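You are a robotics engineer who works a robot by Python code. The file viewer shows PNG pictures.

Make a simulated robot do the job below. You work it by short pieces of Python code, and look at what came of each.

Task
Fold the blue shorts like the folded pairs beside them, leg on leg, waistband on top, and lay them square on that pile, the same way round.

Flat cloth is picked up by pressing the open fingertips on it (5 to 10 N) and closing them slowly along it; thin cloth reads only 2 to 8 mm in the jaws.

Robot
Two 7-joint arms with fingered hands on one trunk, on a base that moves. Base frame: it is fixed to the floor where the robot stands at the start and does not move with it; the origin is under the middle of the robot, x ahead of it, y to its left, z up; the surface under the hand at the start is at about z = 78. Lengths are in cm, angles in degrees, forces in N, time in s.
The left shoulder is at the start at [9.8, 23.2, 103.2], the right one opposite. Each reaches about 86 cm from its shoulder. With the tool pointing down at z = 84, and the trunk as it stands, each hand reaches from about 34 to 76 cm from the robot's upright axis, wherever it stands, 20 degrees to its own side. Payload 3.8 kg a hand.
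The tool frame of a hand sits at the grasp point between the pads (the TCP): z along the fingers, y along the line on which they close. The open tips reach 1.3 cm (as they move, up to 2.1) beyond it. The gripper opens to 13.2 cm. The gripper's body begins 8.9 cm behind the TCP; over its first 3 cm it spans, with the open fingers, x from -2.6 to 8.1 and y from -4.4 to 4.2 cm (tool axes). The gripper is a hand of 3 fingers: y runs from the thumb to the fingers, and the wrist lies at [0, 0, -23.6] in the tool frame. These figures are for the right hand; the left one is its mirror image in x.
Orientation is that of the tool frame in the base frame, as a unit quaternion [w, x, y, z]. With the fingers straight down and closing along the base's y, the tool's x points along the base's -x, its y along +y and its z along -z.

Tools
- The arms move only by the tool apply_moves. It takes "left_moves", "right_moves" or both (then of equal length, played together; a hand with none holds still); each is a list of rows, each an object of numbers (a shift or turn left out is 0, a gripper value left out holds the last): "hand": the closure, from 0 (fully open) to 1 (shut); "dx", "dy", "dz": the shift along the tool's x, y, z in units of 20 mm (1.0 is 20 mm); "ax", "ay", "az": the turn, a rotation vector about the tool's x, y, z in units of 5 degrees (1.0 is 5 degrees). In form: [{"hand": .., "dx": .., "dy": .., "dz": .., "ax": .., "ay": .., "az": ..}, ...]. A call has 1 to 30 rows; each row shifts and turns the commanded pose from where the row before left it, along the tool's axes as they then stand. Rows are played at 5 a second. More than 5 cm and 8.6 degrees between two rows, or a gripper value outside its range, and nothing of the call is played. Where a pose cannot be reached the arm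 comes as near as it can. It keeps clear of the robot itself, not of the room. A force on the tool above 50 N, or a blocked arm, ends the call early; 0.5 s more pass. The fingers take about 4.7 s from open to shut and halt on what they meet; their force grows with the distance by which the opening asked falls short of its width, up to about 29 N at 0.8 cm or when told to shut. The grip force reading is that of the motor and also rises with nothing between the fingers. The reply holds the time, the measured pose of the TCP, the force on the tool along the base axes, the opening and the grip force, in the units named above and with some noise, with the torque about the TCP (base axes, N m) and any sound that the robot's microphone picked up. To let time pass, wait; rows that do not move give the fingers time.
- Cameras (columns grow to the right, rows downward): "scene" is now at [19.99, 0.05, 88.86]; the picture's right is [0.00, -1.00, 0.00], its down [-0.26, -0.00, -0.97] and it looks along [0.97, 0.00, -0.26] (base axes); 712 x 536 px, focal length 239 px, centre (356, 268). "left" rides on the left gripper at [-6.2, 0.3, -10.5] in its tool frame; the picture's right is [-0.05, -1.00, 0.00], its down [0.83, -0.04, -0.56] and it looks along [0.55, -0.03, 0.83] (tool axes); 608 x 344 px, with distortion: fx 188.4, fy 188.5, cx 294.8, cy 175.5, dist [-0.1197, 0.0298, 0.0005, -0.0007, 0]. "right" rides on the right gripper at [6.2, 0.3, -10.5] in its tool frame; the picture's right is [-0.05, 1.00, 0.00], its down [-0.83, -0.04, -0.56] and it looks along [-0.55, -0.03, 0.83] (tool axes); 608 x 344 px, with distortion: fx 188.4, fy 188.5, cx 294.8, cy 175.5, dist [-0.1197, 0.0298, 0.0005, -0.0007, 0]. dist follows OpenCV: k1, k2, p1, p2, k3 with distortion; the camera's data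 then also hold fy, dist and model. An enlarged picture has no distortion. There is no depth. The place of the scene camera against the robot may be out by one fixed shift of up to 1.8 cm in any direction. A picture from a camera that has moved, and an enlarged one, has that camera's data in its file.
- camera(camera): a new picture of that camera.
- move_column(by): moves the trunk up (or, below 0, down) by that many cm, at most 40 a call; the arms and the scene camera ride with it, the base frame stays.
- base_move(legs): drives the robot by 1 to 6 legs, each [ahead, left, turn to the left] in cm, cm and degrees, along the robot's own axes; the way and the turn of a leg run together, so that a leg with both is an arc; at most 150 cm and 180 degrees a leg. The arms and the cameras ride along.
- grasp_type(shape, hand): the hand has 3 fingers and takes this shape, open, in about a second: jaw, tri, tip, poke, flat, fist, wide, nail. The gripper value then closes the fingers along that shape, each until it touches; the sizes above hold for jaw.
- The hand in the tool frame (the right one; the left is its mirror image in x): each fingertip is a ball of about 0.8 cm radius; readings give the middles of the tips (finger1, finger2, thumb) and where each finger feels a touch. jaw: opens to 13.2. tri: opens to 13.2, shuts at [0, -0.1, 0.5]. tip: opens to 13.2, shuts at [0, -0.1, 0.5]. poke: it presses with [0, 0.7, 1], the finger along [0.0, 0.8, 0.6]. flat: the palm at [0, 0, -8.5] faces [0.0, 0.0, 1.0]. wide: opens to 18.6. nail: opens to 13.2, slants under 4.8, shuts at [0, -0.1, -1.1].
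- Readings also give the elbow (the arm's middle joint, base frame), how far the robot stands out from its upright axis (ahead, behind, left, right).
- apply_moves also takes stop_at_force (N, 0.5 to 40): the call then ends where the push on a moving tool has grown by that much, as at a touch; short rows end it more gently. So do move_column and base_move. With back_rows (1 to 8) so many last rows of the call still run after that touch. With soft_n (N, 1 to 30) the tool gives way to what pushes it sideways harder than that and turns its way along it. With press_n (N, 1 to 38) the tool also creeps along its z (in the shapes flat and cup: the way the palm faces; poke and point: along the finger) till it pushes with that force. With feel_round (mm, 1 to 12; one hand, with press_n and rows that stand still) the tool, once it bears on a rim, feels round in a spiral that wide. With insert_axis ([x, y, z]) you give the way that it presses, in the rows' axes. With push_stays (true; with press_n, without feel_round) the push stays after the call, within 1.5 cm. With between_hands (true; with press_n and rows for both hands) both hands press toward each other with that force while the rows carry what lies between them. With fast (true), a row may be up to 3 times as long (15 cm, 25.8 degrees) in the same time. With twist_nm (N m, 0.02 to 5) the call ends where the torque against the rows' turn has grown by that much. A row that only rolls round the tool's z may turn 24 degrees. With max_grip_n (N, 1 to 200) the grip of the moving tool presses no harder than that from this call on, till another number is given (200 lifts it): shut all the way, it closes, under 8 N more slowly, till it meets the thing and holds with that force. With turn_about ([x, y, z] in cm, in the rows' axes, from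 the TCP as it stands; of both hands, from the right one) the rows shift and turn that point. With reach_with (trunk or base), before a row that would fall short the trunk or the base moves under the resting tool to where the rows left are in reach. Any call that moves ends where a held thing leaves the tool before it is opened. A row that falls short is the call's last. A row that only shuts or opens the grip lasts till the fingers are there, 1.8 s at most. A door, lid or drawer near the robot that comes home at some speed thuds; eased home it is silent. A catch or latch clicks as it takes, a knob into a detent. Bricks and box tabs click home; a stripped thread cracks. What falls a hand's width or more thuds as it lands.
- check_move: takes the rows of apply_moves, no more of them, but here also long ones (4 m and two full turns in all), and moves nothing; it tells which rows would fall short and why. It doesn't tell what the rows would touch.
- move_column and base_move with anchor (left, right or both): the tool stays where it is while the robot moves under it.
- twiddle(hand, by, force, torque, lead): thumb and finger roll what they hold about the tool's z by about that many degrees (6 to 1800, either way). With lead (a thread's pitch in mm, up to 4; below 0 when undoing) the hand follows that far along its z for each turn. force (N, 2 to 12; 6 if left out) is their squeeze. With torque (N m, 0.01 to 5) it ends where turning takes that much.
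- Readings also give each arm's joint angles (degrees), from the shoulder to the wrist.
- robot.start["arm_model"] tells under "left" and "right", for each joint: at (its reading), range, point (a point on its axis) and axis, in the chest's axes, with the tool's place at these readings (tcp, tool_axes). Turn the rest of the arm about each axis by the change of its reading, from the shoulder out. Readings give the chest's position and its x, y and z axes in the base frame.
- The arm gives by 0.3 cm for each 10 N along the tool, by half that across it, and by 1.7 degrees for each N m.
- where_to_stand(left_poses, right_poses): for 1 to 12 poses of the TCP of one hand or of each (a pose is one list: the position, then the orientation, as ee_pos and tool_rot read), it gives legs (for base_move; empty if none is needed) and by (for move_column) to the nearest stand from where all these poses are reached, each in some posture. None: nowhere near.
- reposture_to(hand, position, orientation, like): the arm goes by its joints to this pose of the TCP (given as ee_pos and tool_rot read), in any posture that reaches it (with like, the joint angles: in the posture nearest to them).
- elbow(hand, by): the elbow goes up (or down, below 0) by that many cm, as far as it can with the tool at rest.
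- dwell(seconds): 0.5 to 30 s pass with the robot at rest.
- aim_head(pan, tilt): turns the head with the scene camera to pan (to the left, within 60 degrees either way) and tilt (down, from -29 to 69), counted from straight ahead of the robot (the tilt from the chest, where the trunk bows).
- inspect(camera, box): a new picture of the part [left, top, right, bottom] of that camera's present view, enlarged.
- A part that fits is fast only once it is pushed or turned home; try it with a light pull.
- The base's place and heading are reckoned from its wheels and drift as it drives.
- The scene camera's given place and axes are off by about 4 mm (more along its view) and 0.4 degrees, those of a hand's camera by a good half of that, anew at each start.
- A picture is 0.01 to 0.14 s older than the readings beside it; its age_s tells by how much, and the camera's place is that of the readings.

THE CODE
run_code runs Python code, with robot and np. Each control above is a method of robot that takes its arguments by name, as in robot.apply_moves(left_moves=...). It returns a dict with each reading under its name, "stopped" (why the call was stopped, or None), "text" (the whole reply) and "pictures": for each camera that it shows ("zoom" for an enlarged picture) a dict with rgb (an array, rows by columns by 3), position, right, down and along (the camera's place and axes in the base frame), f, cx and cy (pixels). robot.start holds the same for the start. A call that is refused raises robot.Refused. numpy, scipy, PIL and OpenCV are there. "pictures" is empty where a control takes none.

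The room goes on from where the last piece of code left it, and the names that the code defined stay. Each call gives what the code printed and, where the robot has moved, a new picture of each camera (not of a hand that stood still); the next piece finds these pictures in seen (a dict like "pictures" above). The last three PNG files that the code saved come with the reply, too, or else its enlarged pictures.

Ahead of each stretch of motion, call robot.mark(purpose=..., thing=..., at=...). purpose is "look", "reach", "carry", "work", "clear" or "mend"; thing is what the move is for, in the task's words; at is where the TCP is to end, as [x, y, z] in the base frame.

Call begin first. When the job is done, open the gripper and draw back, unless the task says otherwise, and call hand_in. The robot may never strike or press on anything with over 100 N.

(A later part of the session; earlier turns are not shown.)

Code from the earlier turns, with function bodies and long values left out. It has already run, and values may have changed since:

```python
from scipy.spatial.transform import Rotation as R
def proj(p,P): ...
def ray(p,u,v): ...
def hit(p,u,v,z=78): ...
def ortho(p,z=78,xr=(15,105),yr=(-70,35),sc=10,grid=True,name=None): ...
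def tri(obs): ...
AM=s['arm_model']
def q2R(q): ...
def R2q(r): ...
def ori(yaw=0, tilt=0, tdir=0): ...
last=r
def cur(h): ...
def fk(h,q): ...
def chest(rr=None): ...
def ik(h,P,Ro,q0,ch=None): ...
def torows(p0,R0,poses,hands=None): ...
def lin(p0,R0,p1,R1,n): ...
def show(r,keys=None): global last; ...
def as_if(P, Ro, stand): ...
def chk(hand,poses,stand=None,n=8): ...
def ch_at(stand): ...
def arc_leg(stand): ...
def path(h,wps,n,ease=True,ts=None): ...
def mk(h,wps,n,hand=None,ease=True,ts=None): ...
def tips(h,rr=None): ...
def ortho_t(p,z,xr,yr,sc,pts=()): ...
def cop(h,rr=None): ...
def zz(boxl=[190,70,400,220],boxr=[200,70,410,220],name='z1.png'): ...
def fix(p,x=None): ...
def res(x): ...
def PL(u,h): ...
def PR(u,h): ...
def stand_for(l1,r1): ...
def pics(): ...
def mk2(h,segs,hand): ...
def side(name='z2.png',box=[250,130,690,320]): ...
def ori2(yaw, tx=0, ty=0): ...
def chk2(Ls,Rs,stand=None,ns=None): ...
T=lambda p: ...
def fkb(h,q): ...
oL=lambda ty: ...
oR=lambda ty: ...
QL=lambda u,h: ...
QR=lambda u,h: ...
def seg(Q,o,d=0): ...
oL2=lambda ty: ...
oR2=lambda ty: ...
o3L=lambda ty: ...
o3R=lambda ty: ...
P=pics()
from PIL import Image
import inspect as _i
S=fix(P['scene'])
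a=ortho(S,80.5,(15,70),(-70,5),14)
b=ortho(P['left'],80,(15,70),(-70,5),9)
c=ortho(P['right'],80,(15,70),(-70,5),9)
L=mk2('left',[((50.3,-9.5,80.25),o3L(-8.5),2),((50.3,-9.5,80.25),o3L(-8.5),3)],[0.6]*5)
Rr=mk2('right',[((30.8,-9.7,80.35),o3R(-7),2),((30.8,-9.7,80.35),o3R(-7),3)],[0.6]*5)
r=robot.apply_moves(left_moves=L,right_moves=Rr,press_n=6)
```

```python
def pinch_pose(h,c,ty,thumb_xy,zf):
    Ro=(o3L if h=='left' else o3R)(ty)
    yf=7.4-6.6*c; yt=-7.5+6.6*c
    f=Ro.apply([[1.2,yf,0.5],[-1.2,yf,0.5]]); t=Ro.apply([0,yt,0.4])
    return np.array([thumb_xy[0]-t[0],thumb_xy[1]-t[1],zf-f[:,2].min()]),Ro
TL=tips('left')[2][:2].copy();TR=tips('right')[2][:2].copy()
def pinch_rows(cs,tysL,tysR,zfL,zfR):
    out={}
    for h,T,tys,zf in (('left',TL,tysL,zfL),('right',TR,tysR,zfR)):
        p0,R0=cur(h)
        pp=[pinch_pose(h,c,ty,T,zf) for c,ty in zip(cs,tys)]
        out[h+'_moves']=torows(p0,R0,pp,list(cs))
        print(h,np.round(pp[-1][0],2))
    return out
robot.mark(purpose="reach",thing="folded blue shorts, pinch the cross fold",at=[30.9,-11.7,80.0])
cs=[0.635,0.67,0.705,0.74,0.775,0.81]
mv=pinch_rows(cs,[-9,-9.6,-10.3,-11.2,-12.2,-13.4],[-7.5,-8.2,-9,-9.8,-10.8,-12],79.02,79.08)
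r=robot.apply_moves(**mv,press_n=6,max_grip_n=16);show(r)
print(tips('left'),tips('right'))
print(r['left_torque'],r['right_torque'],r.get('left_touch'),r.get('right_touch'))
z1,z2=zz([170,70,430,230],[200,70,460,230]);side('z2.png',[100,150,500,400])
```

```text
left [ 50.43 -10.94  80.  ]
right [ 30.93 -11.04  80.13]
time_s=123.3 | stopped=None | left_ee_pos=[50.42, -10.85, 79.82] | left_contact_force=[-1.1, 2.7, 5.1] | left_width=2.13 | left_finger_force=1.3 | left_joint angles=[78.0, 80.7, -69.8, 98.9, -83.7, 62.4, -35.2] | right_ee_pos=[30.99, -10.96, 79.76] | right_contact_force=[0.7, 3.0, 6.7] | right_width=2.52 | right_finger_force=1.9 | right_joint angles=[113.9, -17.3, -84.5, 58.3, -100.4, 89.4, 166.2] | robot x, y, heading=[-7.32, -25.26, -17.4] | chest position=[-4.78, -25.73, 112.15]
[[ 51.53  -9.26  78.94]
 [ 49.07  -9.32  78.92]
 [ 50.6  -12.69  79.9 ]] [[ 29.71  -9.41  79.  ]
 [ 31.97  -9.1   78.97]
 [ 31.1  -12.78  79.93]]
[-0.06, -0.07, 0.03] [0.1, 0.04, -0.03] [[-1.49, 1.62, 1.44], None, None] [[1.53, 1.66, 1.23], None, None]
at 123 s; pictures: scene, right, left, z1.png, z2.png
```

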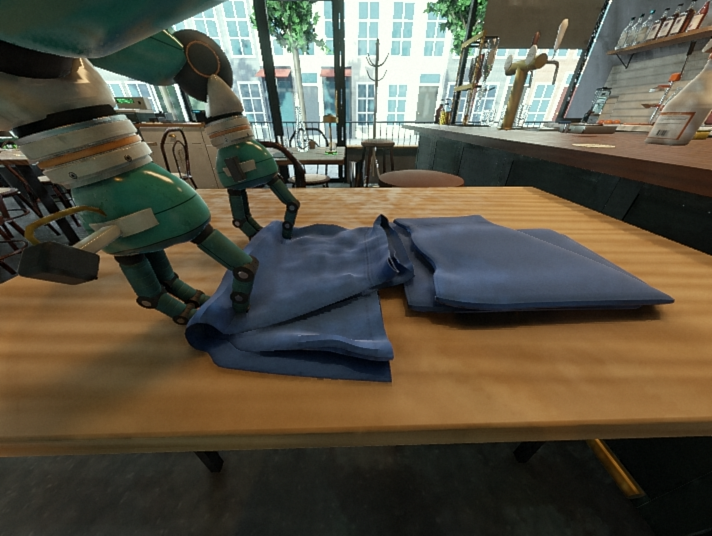

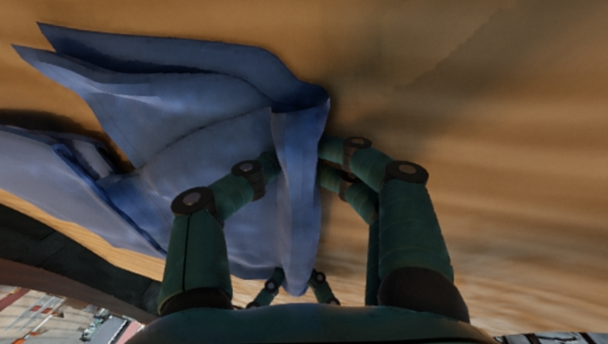

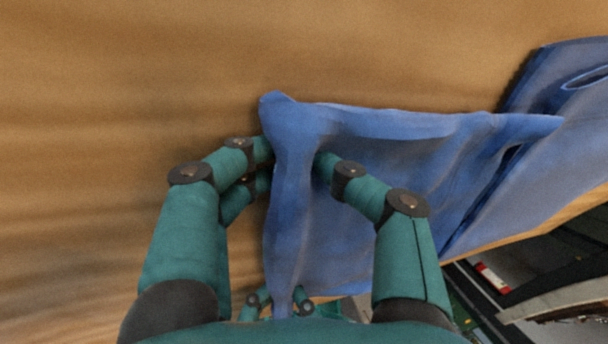

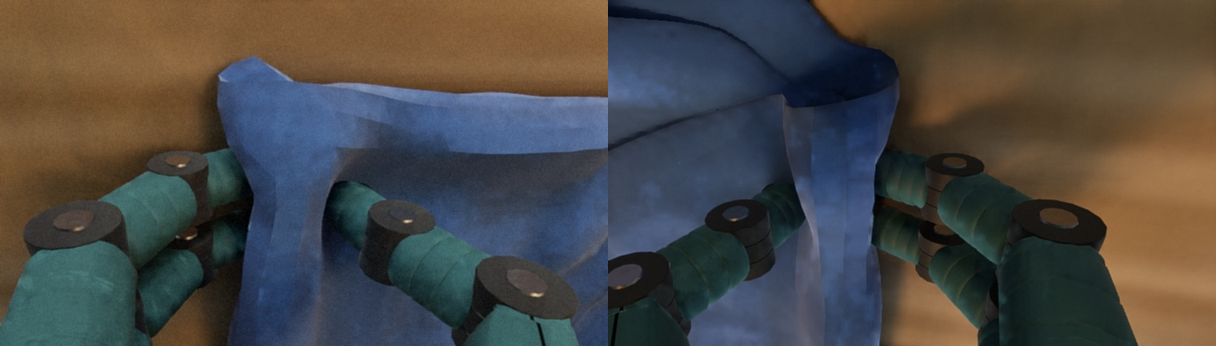

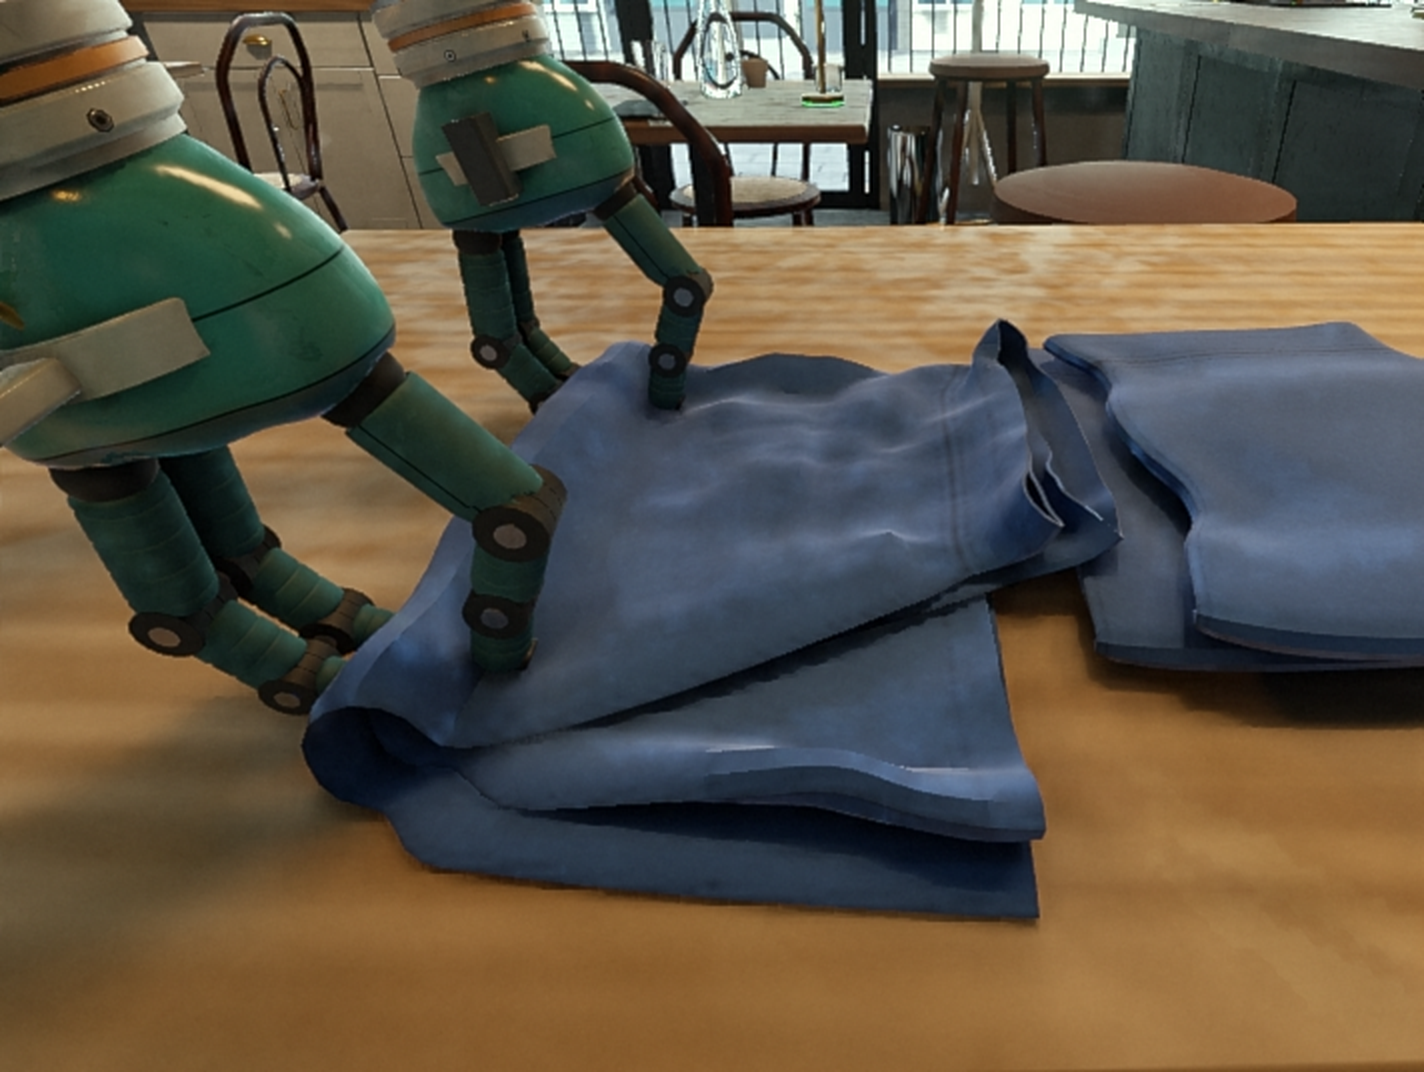

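```python
cs=[0.845,0.88,0.915,0.95,1.0,1.0]
out={}
for h,T,tys,zf in (('left',TL,[-14.8,-16.4,-18,-18.5,-18.5,-18.5],79.0),('right',TR,[-13.5,-15.2,-17,-17.5,-17.5,-17.5],79.02)):
    p0,R0=cur(h)
    T2=T+np.array([0,0.25])
    pp=[pinch_pose(h,min(c,0.94),ty,T2,zf) for c,ty in zip(cs,tys)]
    out[h+'_moves']=torows(p0,R0,pp,cs);print(np.round([p[0] for p in pp],2))
r=robot.apply_moves(**out,press_n=5);show(r)
print(tips('left'),tips('right'))
print(r['left_torque'],r['right_torque'],r.get('left_touch'),r.get('right_touch'))
z1,z2=zz([170,70,430,230],[200,70,460,230]);side('z2.png',[100,150,500,400])
```

```text
[[ 50.44 -10.91  79.96]
 [ 50.45 -11.14  79.95]
 [ 50.46 -11.36  79.91]
 [ 50.47 -11.52  79.87]
 [ 50.47 -11.52  79.87]
 [ 50.47 -11.52  79.87]]
[[ 30.96 -11.01  80.06]
 [ 30.98 -11.24  80.04]
 [ 31.   -11.46  80.01]
 [ 31.02 -11.61  79.97]
 [ 31.02 -11.61  79.97]
 [ 31.02 -11.61  79.97]]
time_s=125.8 | stopped=None | left_ee_pos=[50.43, -11.55, 79.81] | left_contact_force=[-0.9, 1.9, 4.5] | left_width=1.61 | left_finger_force=15.8 | left_joint angles=[75.2, 81.6, -67.9, 98.3, -79.2, 58.2, -40.0] | right_ee_pos=[31.05, -11.78, 79.67] | right_contact_force=[0.0, 1.8, 5.3] | right_width=1.33 | right_finger_force=16.1 | right_joint angles=[115.2, -21.6, -86.0, 50.8, -99.2, 93.4, 163.0] | robot x, y, heading=[-7.32, -25.26, -17.4] | chest position=[-4.77, -25.73, 112.14]
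[[ 51.53 -10.28  78.91]
 [ 49.12 -10.33  79.05]
 [ 50.5  -12.71  79.94]] [[ 29.77 -11.03  78.87]
 [ 32.14 -10.69  79.09]
 [ 31.17 -12.73  79.78]]
[-0.06, -0.01, 0.0] [0.0, 0.02, 0.03] None [[1.58, 0.89, 1.33], None, None]
at 126 s; pictures: scene, right, left, z1.png, z2.png
```

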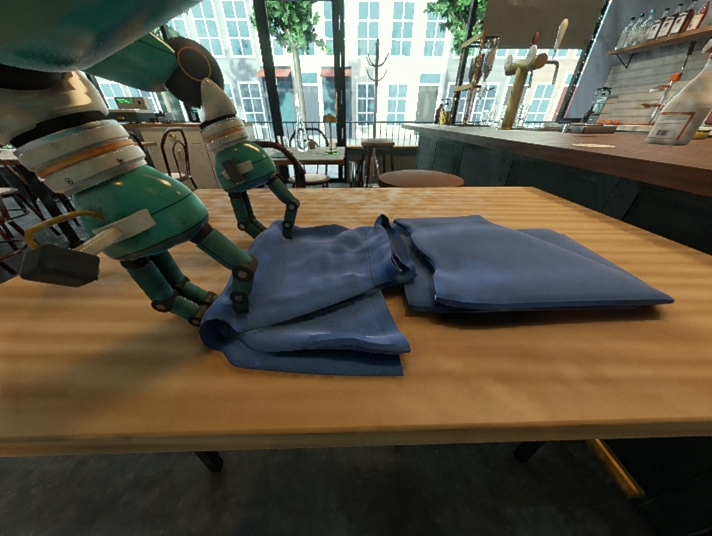

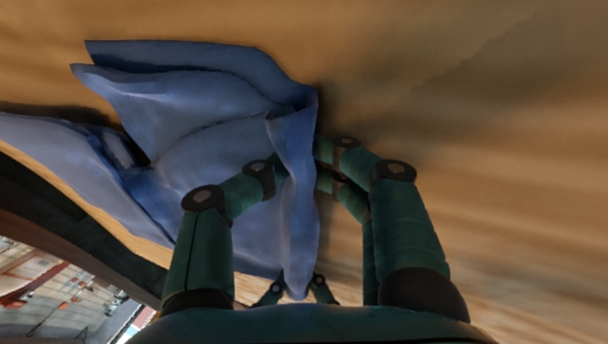

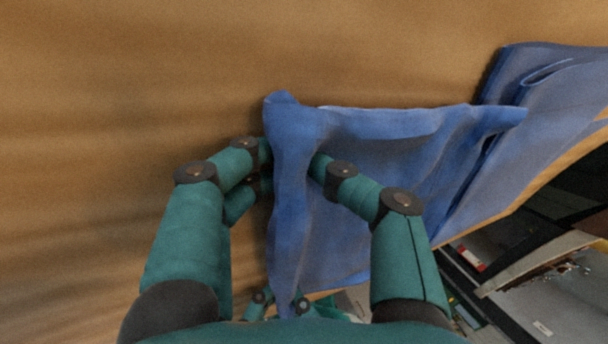

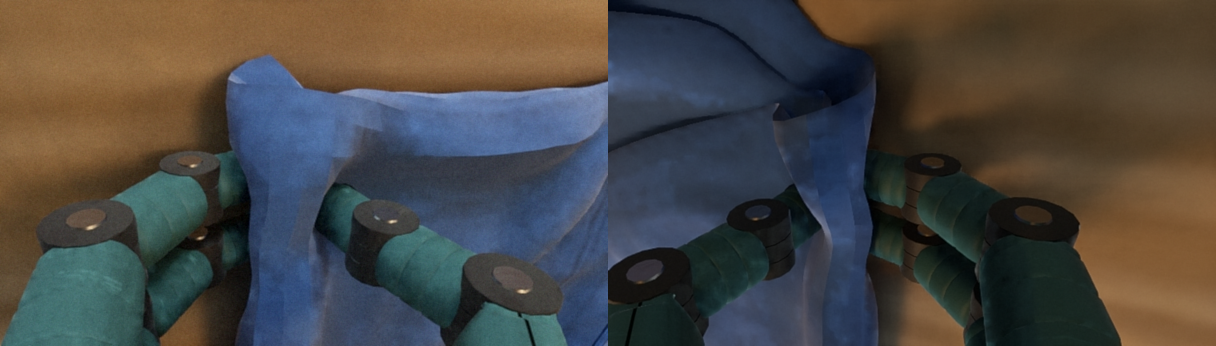

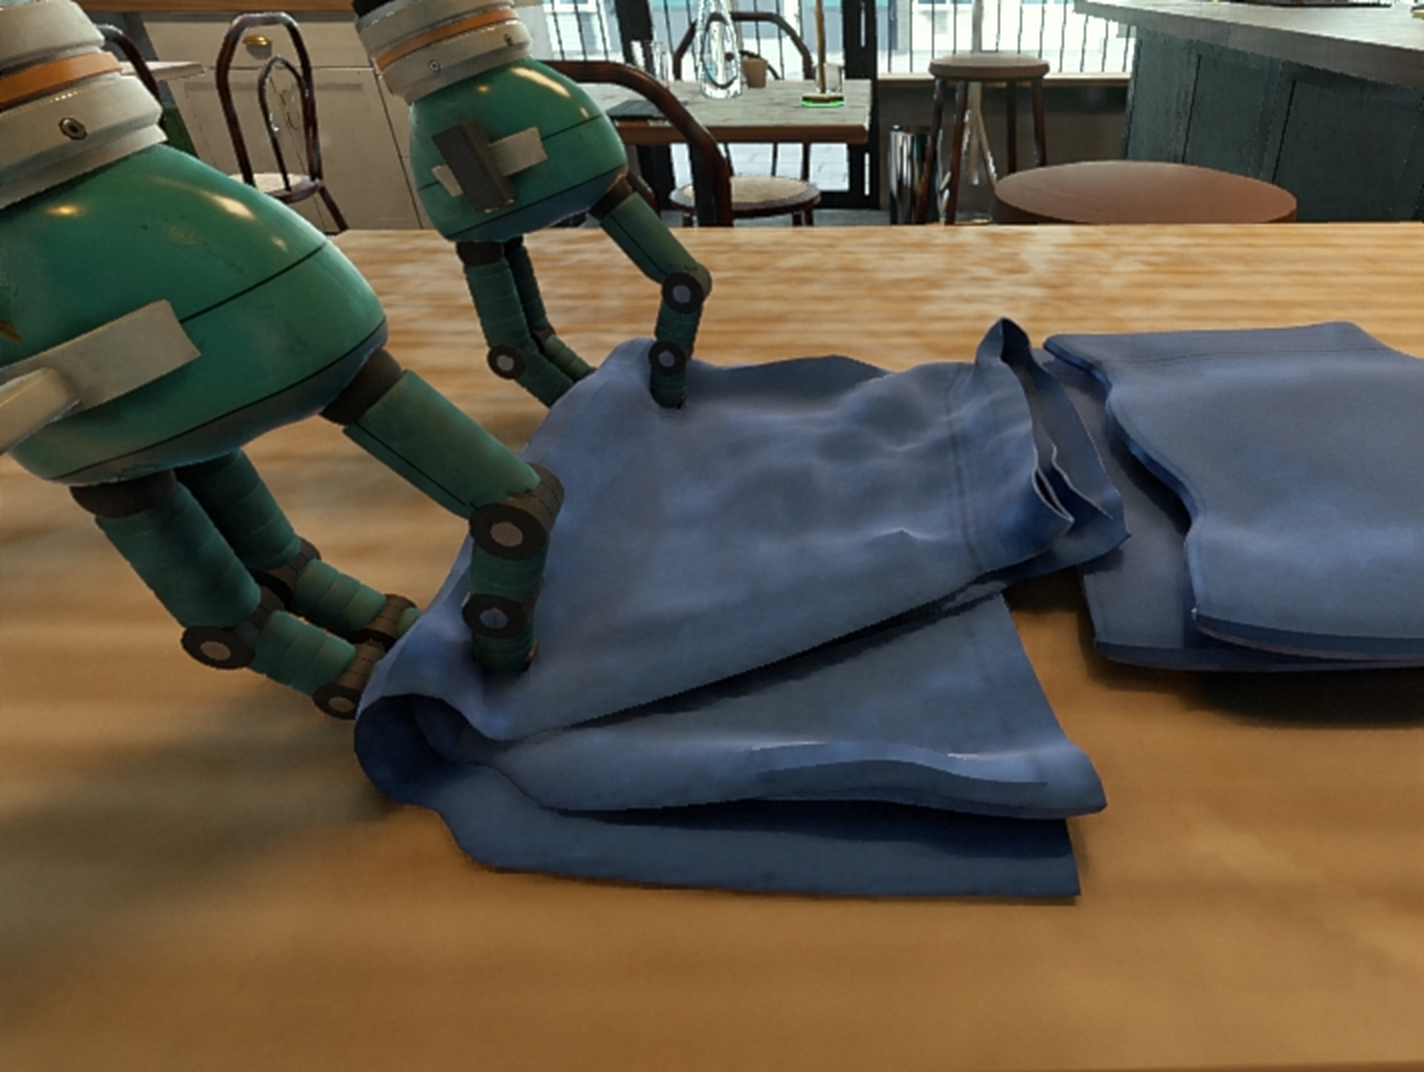

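```python
def pair(c,z,ang,tilt=0,sep=19.4):
    # c: middle between the hands; ang: direction in which the thumbs face (deg); fingers lean toward it
    a=np.radians(ang); n=np.array([-np.sin(a),np.cos(a)])
    l=np.r_[np.array(c)+n*sep/2,z]; r_=np.r_[np.array(c)-n*sep/2,z]
    Ro=ori(ang+90,tilt,ang)
    return (l,Ro),(r_,Ro)
seq=[pair((41,-24),106,-88,0),pair((48,-33),107,-45,10),pair((58,-44.5),106,6,25),pair((52,-45.2),96,6,35),pair((38,-47),84,6,50),pair((29,-48),86,6,50)]
Ls=[s[0] for s in seq];Rs=[s[1] for s in seq]
print(chk2(Ls,Rs,None,[5,5,5,4,5,3]))
for st in [(-14,-50,6),(-14,-38,-5),(-14,-30,-12)]:
    print(st,chk2(Ls[:3]+Ls[3:],Rs[:3]+Rs[3:],None if st is None else None,[5,5,5,4,5,3]) if False else '')
```

```text
every row is in reach
(-14, -50, 6) 
(-14, -38, -5) 
(-14, -30, -12)
at 126 s; pictures: scene
```

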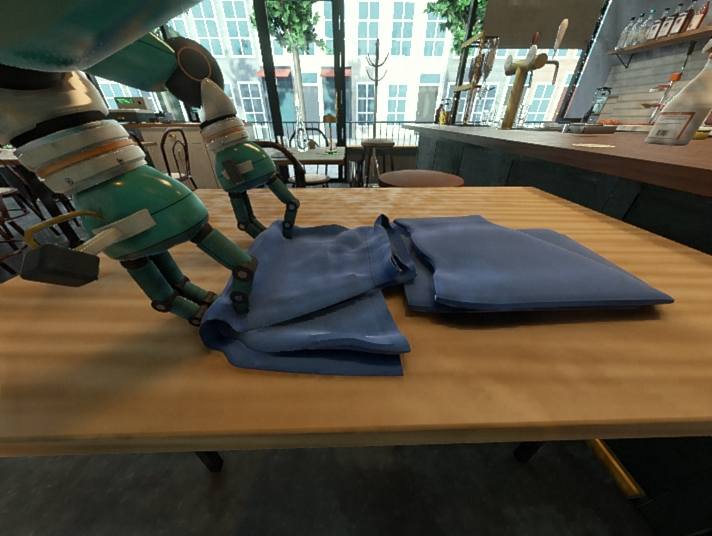

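```python
for h in ('left','right'): print(h,AM[h]['range'])
def track(h,poses,n=4,ch=None,q=None,start=None):
    q=np.array(last[h+'_joint angles']) if q is None else q
    a,b=cur(h) if start is None else start
    for P_,Ro in poses:
        for p,ro in lin(a,b,P_,Ro,n):
            q,e,er,el=ik(h,p,ro,q,ch)
        a,b=np.array(P_,float),Ro
        print(h,np.round(P_,1),np.round(q),round(e,2),round(er,1),'elbow',np.round(el),'wrist',np.round(np.array(P_)+Ro.apply([0,0,-23.6])))
track('left',Ls);track('right',Rs)
print(robot.check_move(left_moves=torows(*cur('left'),lin(*cur('left'),*Ls[0],5)))['text'])
```

```text
left [[-66.0, 170.0], [-23.0, 147.0], [-147.0, 147.0], [2.0, 144.0], [-164.0, 164.0], [-115.0, 115.0], [-172.0, 172.0]]
right [[-66.0, 170.0], [-23.0, 147.0], [-147.0, 147.0], [2.0, 144.0], [-164.0, 164.0], [-115.0, 115.0], [-172.0, 172.0]]
left [ 50.7 -23.7 106. ] [116.  60. -68.  82. -78. 104. -20.] 0.0 0.0 elbow [ 37.   2. 122.] wrist [ 51. -24. 130.]
left [ 54.9 -26.1 107. ] [117.  60. -69.  79. -81.  95.  19.] 0.0 0.0 elbow [ 37.   1. 122.] wrist [ 52. -23. 130.]
left [ 57.  -34.9 106. ] [ 123.   44.  -77.   75. -100.   94.   80.] 0.0 0.0 elbow [ 38.  -8. 123.] wrist [ 47. -36. 127.]
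left [ 51.  -35.6  96. ] [ 116.   44.  -83.  100. -115.   92.  105.] 0.0 0.0 elbow [ 39.  -7. 119.] wrist [ 38. -37. 115.]
left [ 37.  -37.4  84. ] [ 107.   22.  -97.  113. -134.  110.  140.] 0.0 0.0 elbow [ 36. -17. 110.] wrist [ 19. -39.  99.]
left [ 28.  -38.4  86. ] [ 117.    9.  -99.  117. -119.  113.  157.] 0.0 0.0 elbow [ 32. -25. 114.] wrist [ 10. -40. 101.]
right [ 31.3 -24.3 106. ] [118.  15. -51.  87. -85. 113. 170.] 0.0 0.0 elbow [ 25. -51. 118.] wrist [ 31. -24. 130.]
right [ 41.1 -39.9 107. ] [118.  33. -57.  83. -92. 112. 103.] 0.0 0.0 elbow [ 22. -60. 120.] wrist [ 38. -37. 130.]
right [ 59.  -54.1 106. ] [ 115.   37.  -59.   51. -101.   84.   15.] 0.0 0.0 elbow [ 22. -63. 118.] wrist [ 49. -55. 127.]
right [ 53.  -54.8  96. ] [  95.   54.  -58.   91. -113.   70.   36.] 0.0 0.0 elbow [ 15. -73. 111.] wrist [ 40. -56. 115.]
right [ 39.  -56.6  84. ] [  60.   70.  -55.  127. -154.   53.   62.] 0.0 0.0 elbow [  0. -80. 103.] wrist [ 21. -59.  99.]
right [ 30.  -57.6  86. ] [  22.   54.  -12.  142. -148.   69.   32.] 0.05 0.0 elbow [-12. -75.  92.] wrist [ 12. -60. 101.]
every row is in reach
left fingertips at the last pose, as now bent (base frame): [[52.0, -22.3, 105.4], [49.6, -22.4, 105.4], [50.9, -25.0, 105.6]]
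at 126 s; pictures: scene
```

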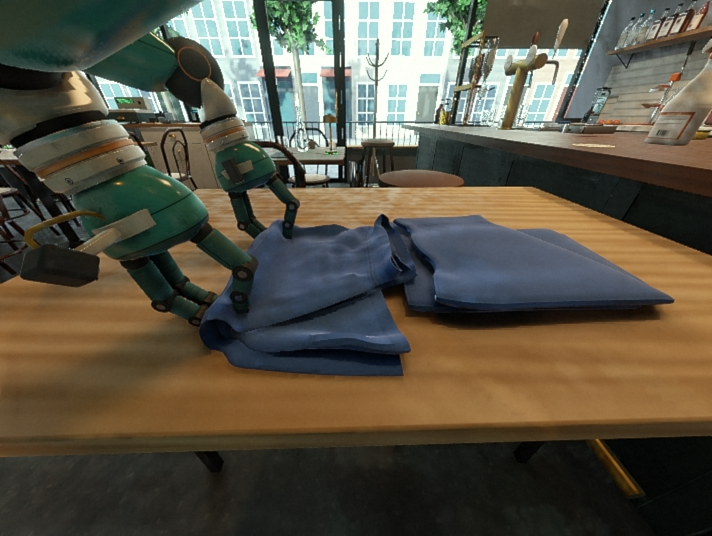

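```python
def track2(h,poses,stands,n=4):
    q=np.array(last[h+'_joint angles']); a,b=cur(h); s0=np.array(last['robot x, y, heading'],float)
    for (P_,Ro),st in zip(poses,stands):
        st=np.array(st,float)
        for i,(p,ro) in enumerate(lin(a,b,P_,Ro,n)):
            q,e,er,el=ik(h,p,ro,q,ch_at(s0+(st-s0)*(i+1)/n))
        a,b=np.array(P_,float),Ro;s0=st
        print(h,np.round(P_,1),np.round(q),round(e,2),round(er,1),'elbow',np.round(el),'wrist',np.round(np.array(P_)+Ro.apply([0,0,-23.6])))
S0=last['robot x, y, heading']
seq=[pair((41,-24),105,-88,5),pair((48,-33),107,-45,15),pair((58,-44.5),105,6,25),pair((52,-45.2),95,6,35),pair((38,-47),84,6,52),pair((31,-47.8),86,6,52)]
Ls=[s[0] for s in seq];Rs=[s[1] for s in seq]
for st in [(-14,-50,6),(-14,-42,0)]:
    sts=[S0,(np.array(S0)+st)/2,st,st,st,st]
    print(st);track2('left',Ls,sts);track2('right',Rs,sts)
    La=[as_if(*p,s) for p,s in zip(Ls,sts)];Ra=[as_if(*p,s) for p,s in zip(Rs,sts)]
    print(chk2(La,Ra,None,[5,5,5,4,5,3]))
```

```text
(-14, -50, 6)
left [ 50.7 -23.7 105. ] [113.  64. -66.  86. -77.  99. -20.] 0.0 0.0 elbow [ 37.   4. 121.] wrist [ 51. -22. 129.]
left [ 54.9 -26.1 107. ] [116.  57. -67.  68. -82.  91.   0.] 0.0 0.0 elbow [ 28.  -4. 121.] wrist [ 51. -22. 130.]
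left [ 57.  -34.9 105. ] [121.  35. -75.  50. -98.  81.  42.] 0.0 0.0 elbow [ 22. -21. 121.] wrist [ 47. -36. 126.]
left [ 51.  -35.6  95. ] [ 110.   47.  -80.   90. -117.   73.   73.] 0.0 0.0 elbow [ 20. -13. 116.] wrist [ 38. -37. 114.]
left [ 37.  -37.4  84. ] [  94.   46.  -91.  125. -161.   90.  109.] 0.0 0.0 elbow [ 19. -11. 107.] wrist [ 18. -39.  99.]
left [ 30.  -38.2  86. ] [  93.   43.  -91.  137. -160.  105.  115.] 0.0 0.0 elbow [ 19. -12. 106.] wrist [ 11. -40. 101.]
right [ 31.3 -24.3 105. ] [129.  19. -66.  86. -75. 103. 168.] 0.0 0.0 elbow [ 23. -51. 123.] wrist [ 31. -22. 129.]
right [ 41.1 -39.9 107. ] [128.  29. -71.  76. -87. 106. 113.] 0.0 0.0 elbow [ 25. -62. 124.] wrist [ 37. -36. 130.]
right [ 59.  -54.1 105. ] [119.  41. -74.  55. -98.  81.  40.] 0.0 0.0 elbow [ 27. -74. 121.] wrist [ 49. -55. 126.]
right [ 53.  -54.8  95. ] [ 107.   54.  -78.   93. -117.   72.   69.] 0.0 0.0 elbow [ 26. -83. 116.] wrist [ 40. -56. 114.]
right [ 39.  -56.6  84. ] [ 100.   55. -101.  129. -162.   83.  115.] 0.0 0.0 elbow [ 25. -85. 112.] wrist [ 21. -59.  99.]
right [ 32.  -57.4  86. ] [ 129.   40. -133.  142. -156.   85.  150.] 0.02 0.0 elbow [ 26. -74. 124.] wrist [ 14. -59. 101.]
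every row is in reach
(-14, -42, 0)
left [ 50.7 -23.7 105. ] [113.  64. -66.  86. -77.  99. -20.] 0.0 0.0 elbow [ 37.   4. 121.] wrist [ 51. -22. 129.]
left [ 54.9 -26.1 107. ] [116.  57. -68.  70. -83.  91.   5.] 0.0 0.0 elbow [ 30.  -2. 121.] wrist [ 51. -22. 130.]
left [ 57.  -34.9 105. ] [ 121.   35.  -76.   53. -100.   84.   52.] 0.0 0.0 elbow [ 25. -17. 121.] wrist [ 47. -36. 126.]
left [ 51.  -35.6  95. ] [ 112.   44.  -81.   90. -118.   77.   81.] 0.0 0.0 elbow [ 24. -10. 117.] wrist [ 38. -37. 114.]
left [ 37.  -37.4  84. ] [  99.   37.  -95.  121. -155.   97.  119.] 0.0 0.0 elbow [ 25. -12. 108.] wrist [ 18. -39.  99.]
left [ 30.  -38.2  86. ] [  99.   32.  -93.  131. -152.  111.  125.] 0.0 0.0 elbow [ 25. -14. 107.] wrist [ 11. -40. 101.]
right [ 31.3 -24.3 105. ] [129.  19. -66.  86. -75. 103. 168.] 0.0 0.0 elbow [ 23. -51. 123.] wrist [ 31. -22. 129.]
right [ 41.1 -39.9 107. ] [127.  32. -71.  79. -88. 105. 110.] 0.0 0.0 elbow [ 23. -62. 124.] wrist [ 37. -36. 130.]
right [ 59.  -54.1 105. ] [118.  41. -72.  52. -97.  80.  31.] 0.0 0.0 elbow [ 24. -71. 120.] wrist [ 49. -55. 126.]
right [ 53.  -54.8  95. ] [ 104.   56.  -75.   92. -115.   68.   59.] 0.0 0.0 elbow [ 22. -80. 115.] wrist [ 40. -56. 114.]
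right [ 39.  -56.6  84. ] [  93.   64.  -93.  130. -162.   73.  102.] 0.53 1.9 elbow [ 18. -86. 111.] wrist [ 21. -59.  99.]
right [ 32.  -57.4  86. ] [ 127.   52. -132.  142. -162.   77.  137.] 1.06 3.0 elbow [ 22. -77. 123.] wrist [ 14. -59. 101.]
right hand would fall short: row 24, 25, 26, 27 (row 24: joint 5 at its end (1 is at the shoulder); short by 0.9 cm and 1.0 degrees; another posture of the arm reaches th
at 126 s; pictures: scene
```

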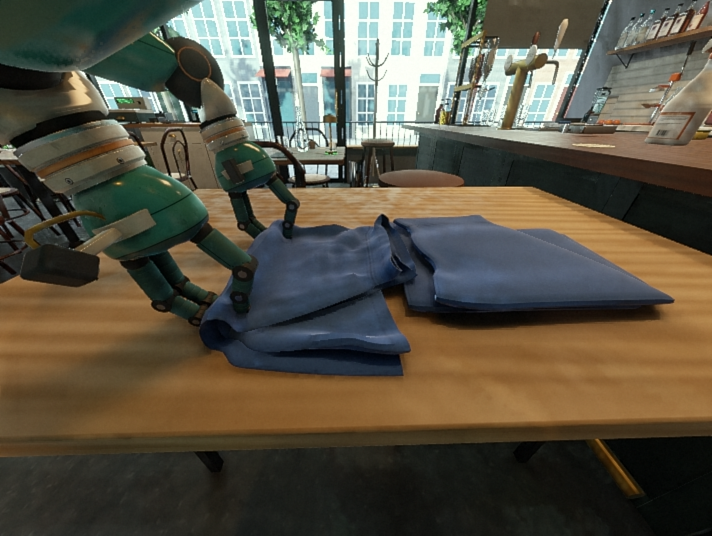

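```python
s0=robot.start['pictures']['scene']; s1=seen['scene']
Image.fromarray(np.hstack([s0['rgb'],s1['rgb']])).save('a.png')
for k in ('position','right','down','along'): print(k,np.round(s0[k],3),np.round(s1[k],3))
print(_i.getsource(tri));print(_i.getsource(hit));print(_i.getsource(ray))
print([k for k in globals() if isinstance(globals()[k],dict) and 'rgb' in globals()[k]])
```

```text
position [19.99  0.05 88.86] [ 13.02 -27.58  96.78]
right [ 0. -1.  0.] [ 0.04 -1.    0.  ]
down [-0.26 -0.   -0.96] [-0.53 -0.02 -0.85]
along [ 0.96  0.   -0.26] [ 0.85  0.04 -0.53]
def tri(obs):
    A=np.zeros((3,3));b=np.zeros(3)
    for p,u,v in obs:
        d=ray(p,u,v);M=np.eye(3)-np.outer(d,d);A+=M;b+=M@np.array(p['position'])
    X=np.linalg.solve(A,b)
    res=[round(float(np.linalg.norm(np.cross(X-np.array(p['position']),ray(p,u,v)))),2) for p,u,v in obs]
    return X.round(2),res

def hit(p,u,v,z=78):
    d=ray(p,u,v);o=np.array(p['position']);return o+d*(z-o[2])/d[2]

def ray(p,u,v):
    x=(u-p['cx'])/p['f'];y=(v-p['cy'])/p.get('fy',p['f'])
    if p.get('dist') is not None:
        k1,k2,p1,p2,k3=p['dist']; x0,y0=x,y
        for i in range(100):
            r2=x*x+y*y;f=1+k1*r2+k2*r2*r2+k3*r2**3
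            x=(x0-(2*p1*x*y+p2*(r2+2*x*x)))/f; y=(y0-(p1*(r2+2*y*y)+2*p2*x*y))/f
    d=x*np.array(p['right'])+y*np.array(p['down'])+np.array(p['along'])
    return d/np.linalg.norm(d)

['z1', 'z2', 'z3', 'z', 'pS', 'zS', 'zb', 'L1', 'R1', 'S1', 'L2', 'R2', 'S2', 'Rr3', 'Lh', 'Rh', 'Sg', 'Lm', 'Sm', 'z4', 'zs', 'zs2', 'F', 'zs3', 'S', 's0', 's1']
at 126 s; pictures: a.png
```

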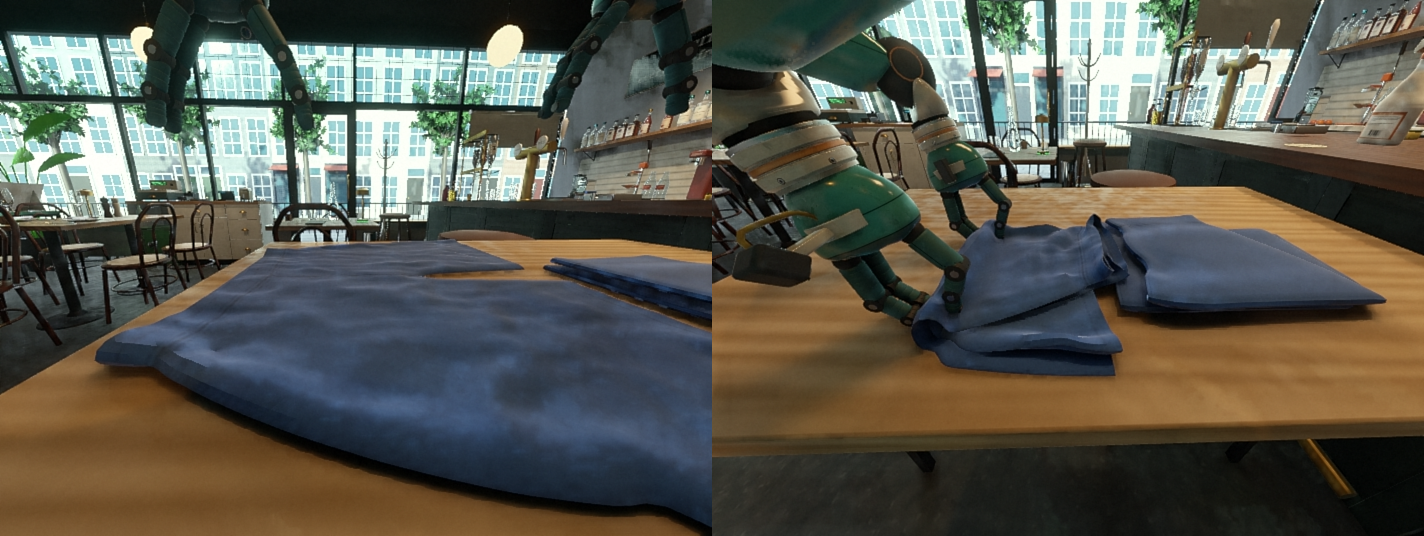

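```python
zc=robot.inspect(camera='scene',box=[380,40,712,300])['pictures']['zoom'];Image.fromarray(zc['rgb']).save('a.png')
for z in (88.5,90):
    print([np.round(hit(s1,u,v,z)) for u,v in [(410,126),(560,145),(711,165)]])
for z in (0,10,20): print([np.round(hit(s1,u,v,z)) for u,v in [(597,442),(638,495),(660,535)]])
print(tri([(s0,428,202),(s1,407,126)]), tri([(s0,527,200),(s1,507,128)]))
print([np.round(hit(s1,u,v,78.15)) for u,v in [(535,187),(711,251),(711,415),(10,440)]])
```

```text
[array([381., -84.,  88.]), array([115., -99.,  88.]), array([  70., -100.,   88.])]
[array([314., -73.,  90.]), array([ 97., -86.,  90.]), array([ 60., -87.,  90.])]
[array([  55., -111.,    0.]), array([  41., -112.,    0.]), array([  33., -110.,    0.])]
[array([  51., -102.,   10.]), array([  38., -103.,   10.]), array([  31., -102.,   10.])]
[array([ 47., -94.,  20.]), array([ 35., -95.,  20.]), array([ 29., -93.,  20.])]
(array([220.98, -57.21,  91.02]), [1.1, 1.1]) (array([ 185.76, -113.  ,   91.47]), [0.45, 0.45])
[array([ 94., -82.,  78.]), array([ 51., -85.,  78.]), array([ 23., -54.,  78.]), array([20., -4., 78.])]
at 126 s; pictures: a.png
```

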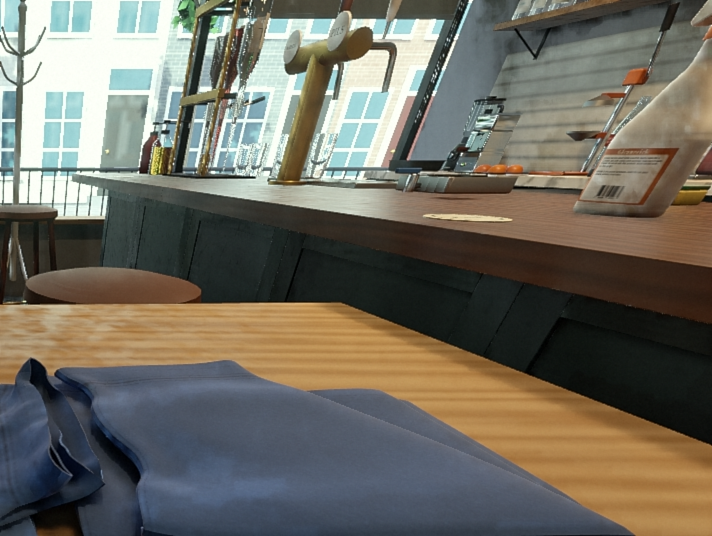

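```python
from scipy.interpolate import PchipInterpolator
(pl,RL0),(pr,RR0)=cur('left'),cur('right')
d=pl-pr; SEP=np.linalg.norm(d[:2]); ANG0=np.degrees(np.arctan2(d[1],d[0]))-90; T0=18.0
C0=(pl+pr)/2; print(C0,SEP,ANG0)
def pk(x,y,z,ang,tilt,sep=None,roll=0):
    sep=SEP if sep is None else sep
    a=np.radians(ang); n=np.array([-np.sin(a),np.cos(a),0]); a0=np.radians(ANG0); ax0=np.array([np.sin(a0),-np.cos(a0),0])
    G=R.from_euler('z',ang-ANG0,degrees=True)*R.from_rotvec(ax0*np.radians(tilt-T0))
    c=np.array([x,y,z]); up=np.array([0,0,roll/2])
    return (c+n*sep/2+up,G*RL0),(c-n*sep/2-up,G*RR0)
PK=np.array([*C0,ANG0,T0,SEP,pl[2]-pr[2]])
def pkpath(wps,n,ease=0.45,ts=None):
    W=np.array([PK]+[list(w)+[SEP,0][len(w)-5:] for w in wps],float)
    if ts is None:
        seg=[max(np.linalg.norm(W[i+1,:3]-W[i,:3])+abs(W[i+1,3]-W[i,3])*0.17,0.5*np.hypot(*(W[i+1,3:5]-W[i,3:5])),1e-3) for i in range(len(W)-1)]
        ts=np.r_[0,np.cumsum(seg)];ts=ts/ts[-1]
    t=np.linspace(0,1,n+1)[1:];t=(1-ease)*t+ease*(1-np.cos(np.pi*t))/2
    f=PchipInterpolator(ts,W)
    return [f(min(x,1)) for x in t]
def pkrows(ps,hand=None):
    out={}
    for i,h in enumerate(('left','right')):
        rows=torows(*cur(h),[pk(*p)[i] for p in ps],hand)
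        ms=max(2*np.linalg.norm([a['dx'],a['dy'],a['dz']]) for a in rows);mr=max(5*np.linalg.norm([a['ax'],a['ay'],a['az']]) for a in rows)
        print(h,'max step',round(ms,2),round(mr,2))
        out[h+'_moves']=rows
    return out
ps=pkpath([(40.8,-13.4,86,ANG0,20),(40.9,-18.3,96,ANG0,14),(41.0,-23.5,105.5,ANG0+1,4)],18)
mv=pkrows(ps)
print(robot.check_move(**mv)['text'])
print(pk(*PK)[0][0],pl,(pk(*PK)[0][1].inv()*RL0).magnitude())
```

```text
[ 40.74 -11.66  79.74] 19.381364761027537 -89.32005105034867
left max step 2.01 1.52
right max step 2.01 1.52
every row is in reach
left fingertips at the last pose, as now bent (base frame): [[51.9, -21.9, 104.8], [49.5, -22.1, 104.8], [50.9, -24.5, 105.2]]
right fingertips at the last pose, as now bent (base frame): [[29.9, -22.9, 104.8], [32.3, -22.6, 105.0], [31.3, -24.9, 105.3]]
[ 50.43 -11.55  79.81] [ 50.43 -11.55  79.81] 0.0
at 126 s; pictures: scene
```

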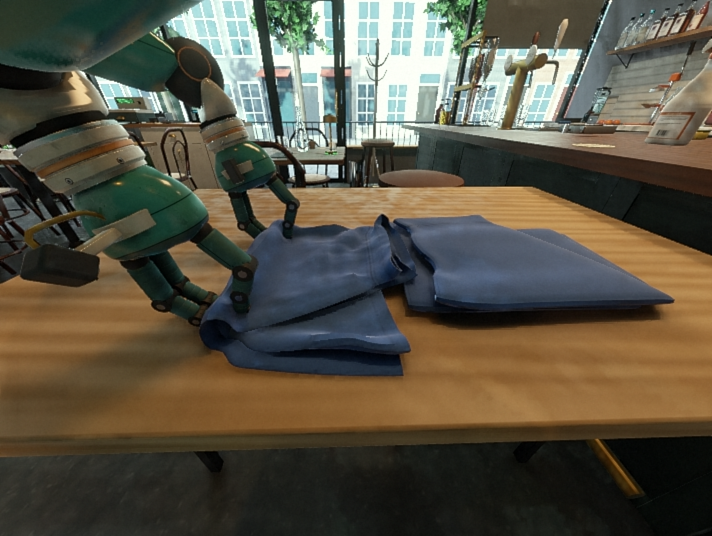

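```python
robot.mark(purpose="carry",thing="folded blue shorts, lift off the table",at=[31.3,-23.8,105.5])
r=robot.apply_moves(**pkrows(ps[:7],[1.0]*7));show(r);PK=ps[6]
z1,z2=zz([150,50,470,260],[140,50,460,260]);side('z2.png',[100,100,560,420])
```

```text
left max step 1.89 0.77
right max step 1.89 0.77
time_s=127.7 | stopped=None | left_ee_pos=[50.58, -14.92, 89.36] | left_contact_force=[-1.1, 0.3, -1.0] | left_width=1.23 | left_finger_force=16.6 | left_joint angles=[84.3, 82.8, -63.0, 100.9, -75.2, 68.8, -33.8] | right_ee_pos=[31.12, -15.2, 89.39] | right_contact_force=[0.8, -0.1, -0.7] | right_width=1.12 | right_finger_force=7.4 | right_joint angles=[125.6, -9.7, -80.8, 66.4, -90.3, 99.8, 167.8] | robot x, y, heading=[-7.32, -25.27, -17.4] | chest position=[-4.65, -25.77, 112.07]
at 128 s; pictures: scene, right, left, z1.png, z2.png
```

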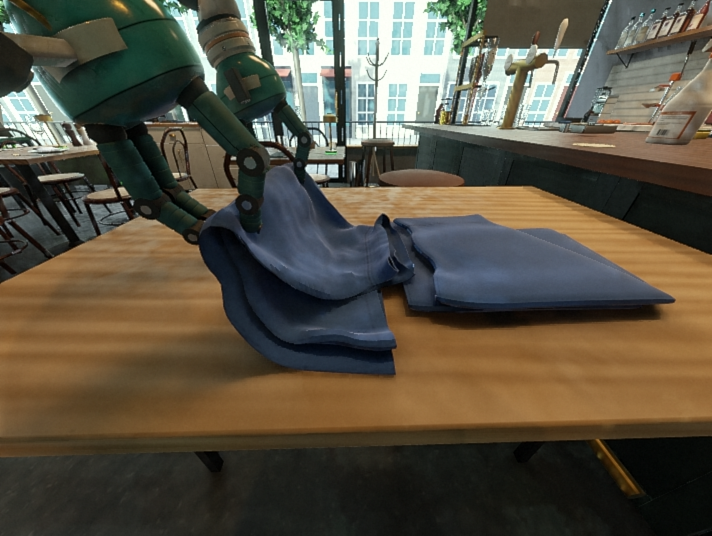

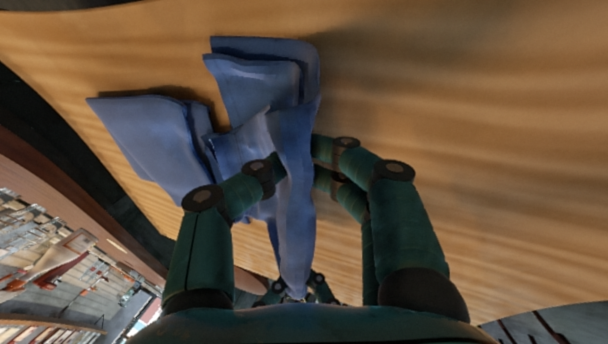

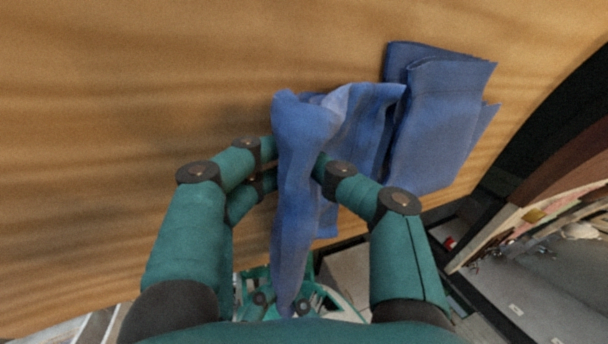

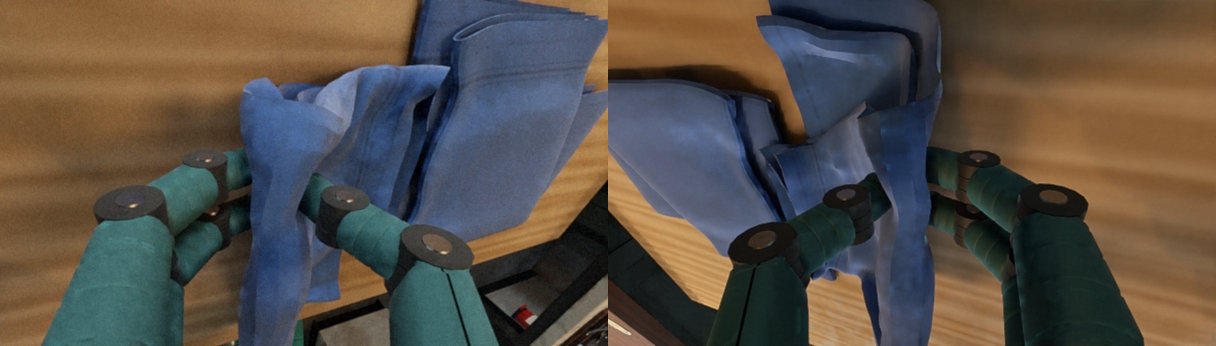

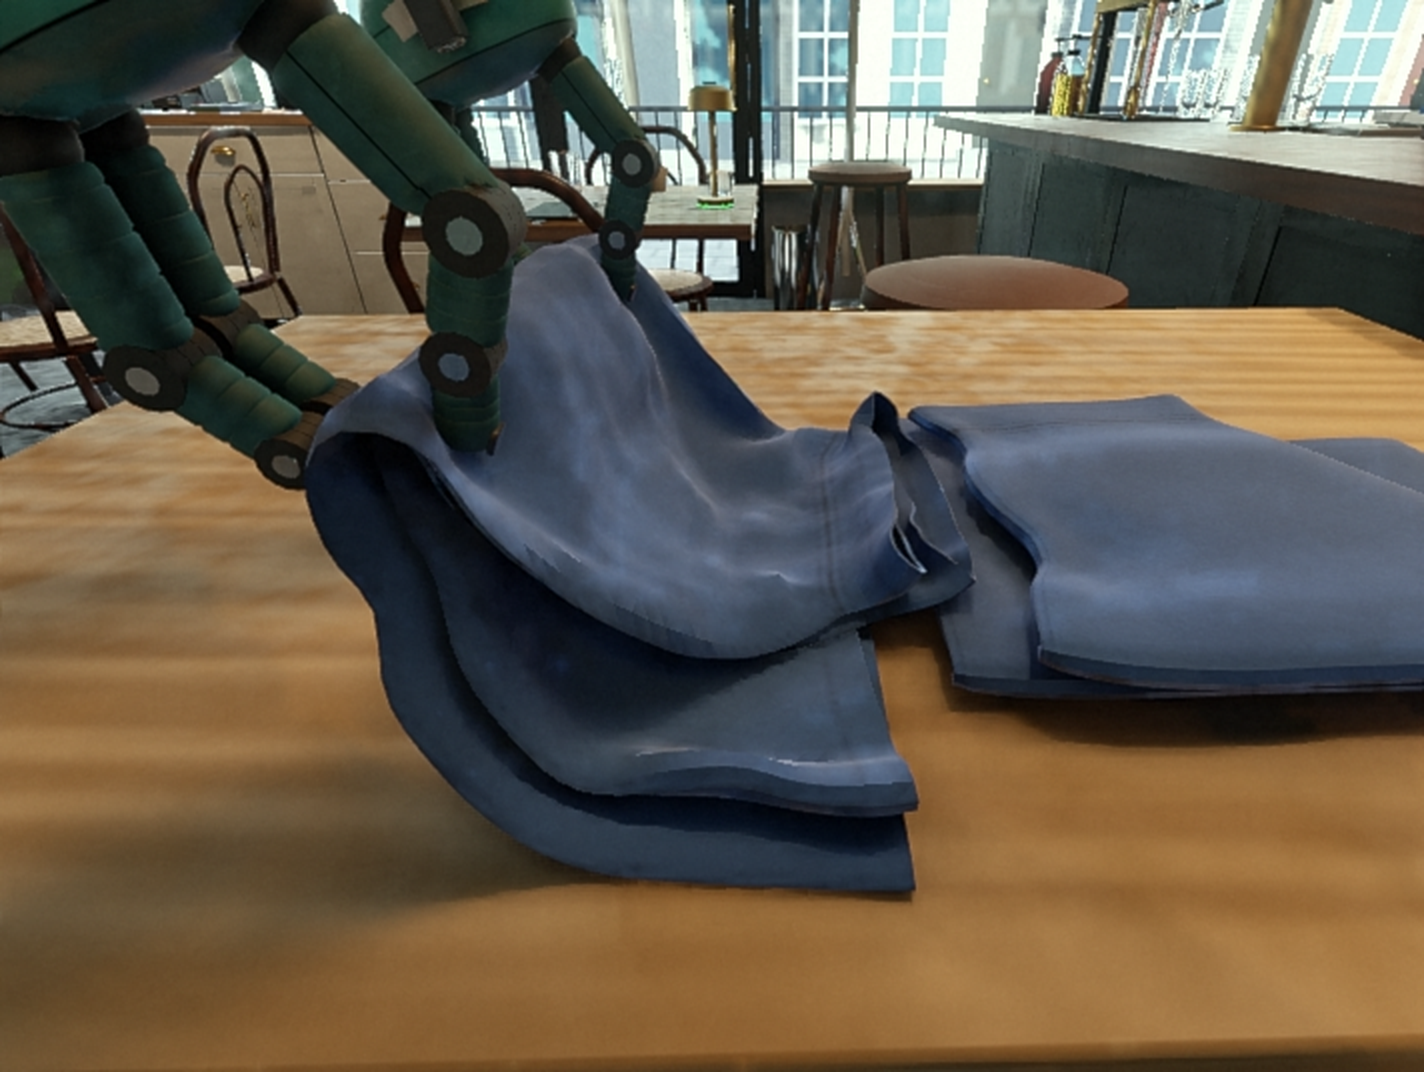

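```python
r=robot.apply_moves(**pkrows(ps[7:],[1.0]*11),max_grip_n=18);show(r);PK=ps[-1]
P=r['pictures']
z1,z2=zz([150,50,470,260],[140,50,460,260]);side('z2.png',[150,20,610,380])
```

```text
left max step 2.08 1.52
right max step 2.04 1.52
time_s=130.6 | stopped=None | left_ee_pos=[50.69, -23.14, 105.48] | left_contact_force=[-0.9, 0.3, -1.6] | left_width=1.05 | left_finger_force=17.5 | left_joint angles=[112.6, 63.7, -65.2, 85.4, -76.5, 100.6, -18.8] | right_ee_pos=[31.39, -23.76, 105.42] | right_contact_force=[0.8, -0.2, -1.3] | right_width=0.94 | right_finger_force=7.8 | right_joint angles=[132.7, 21.3, -70.2, 91.1, -75.4, 96.5, 166.1] | robot x, y, heading=[-7.33, -25.26, -17.4] | chest position=[-4.74, -25.71, 112.25]
at 131 s; pictures: scene, right, left, z1.png, z2.png
```

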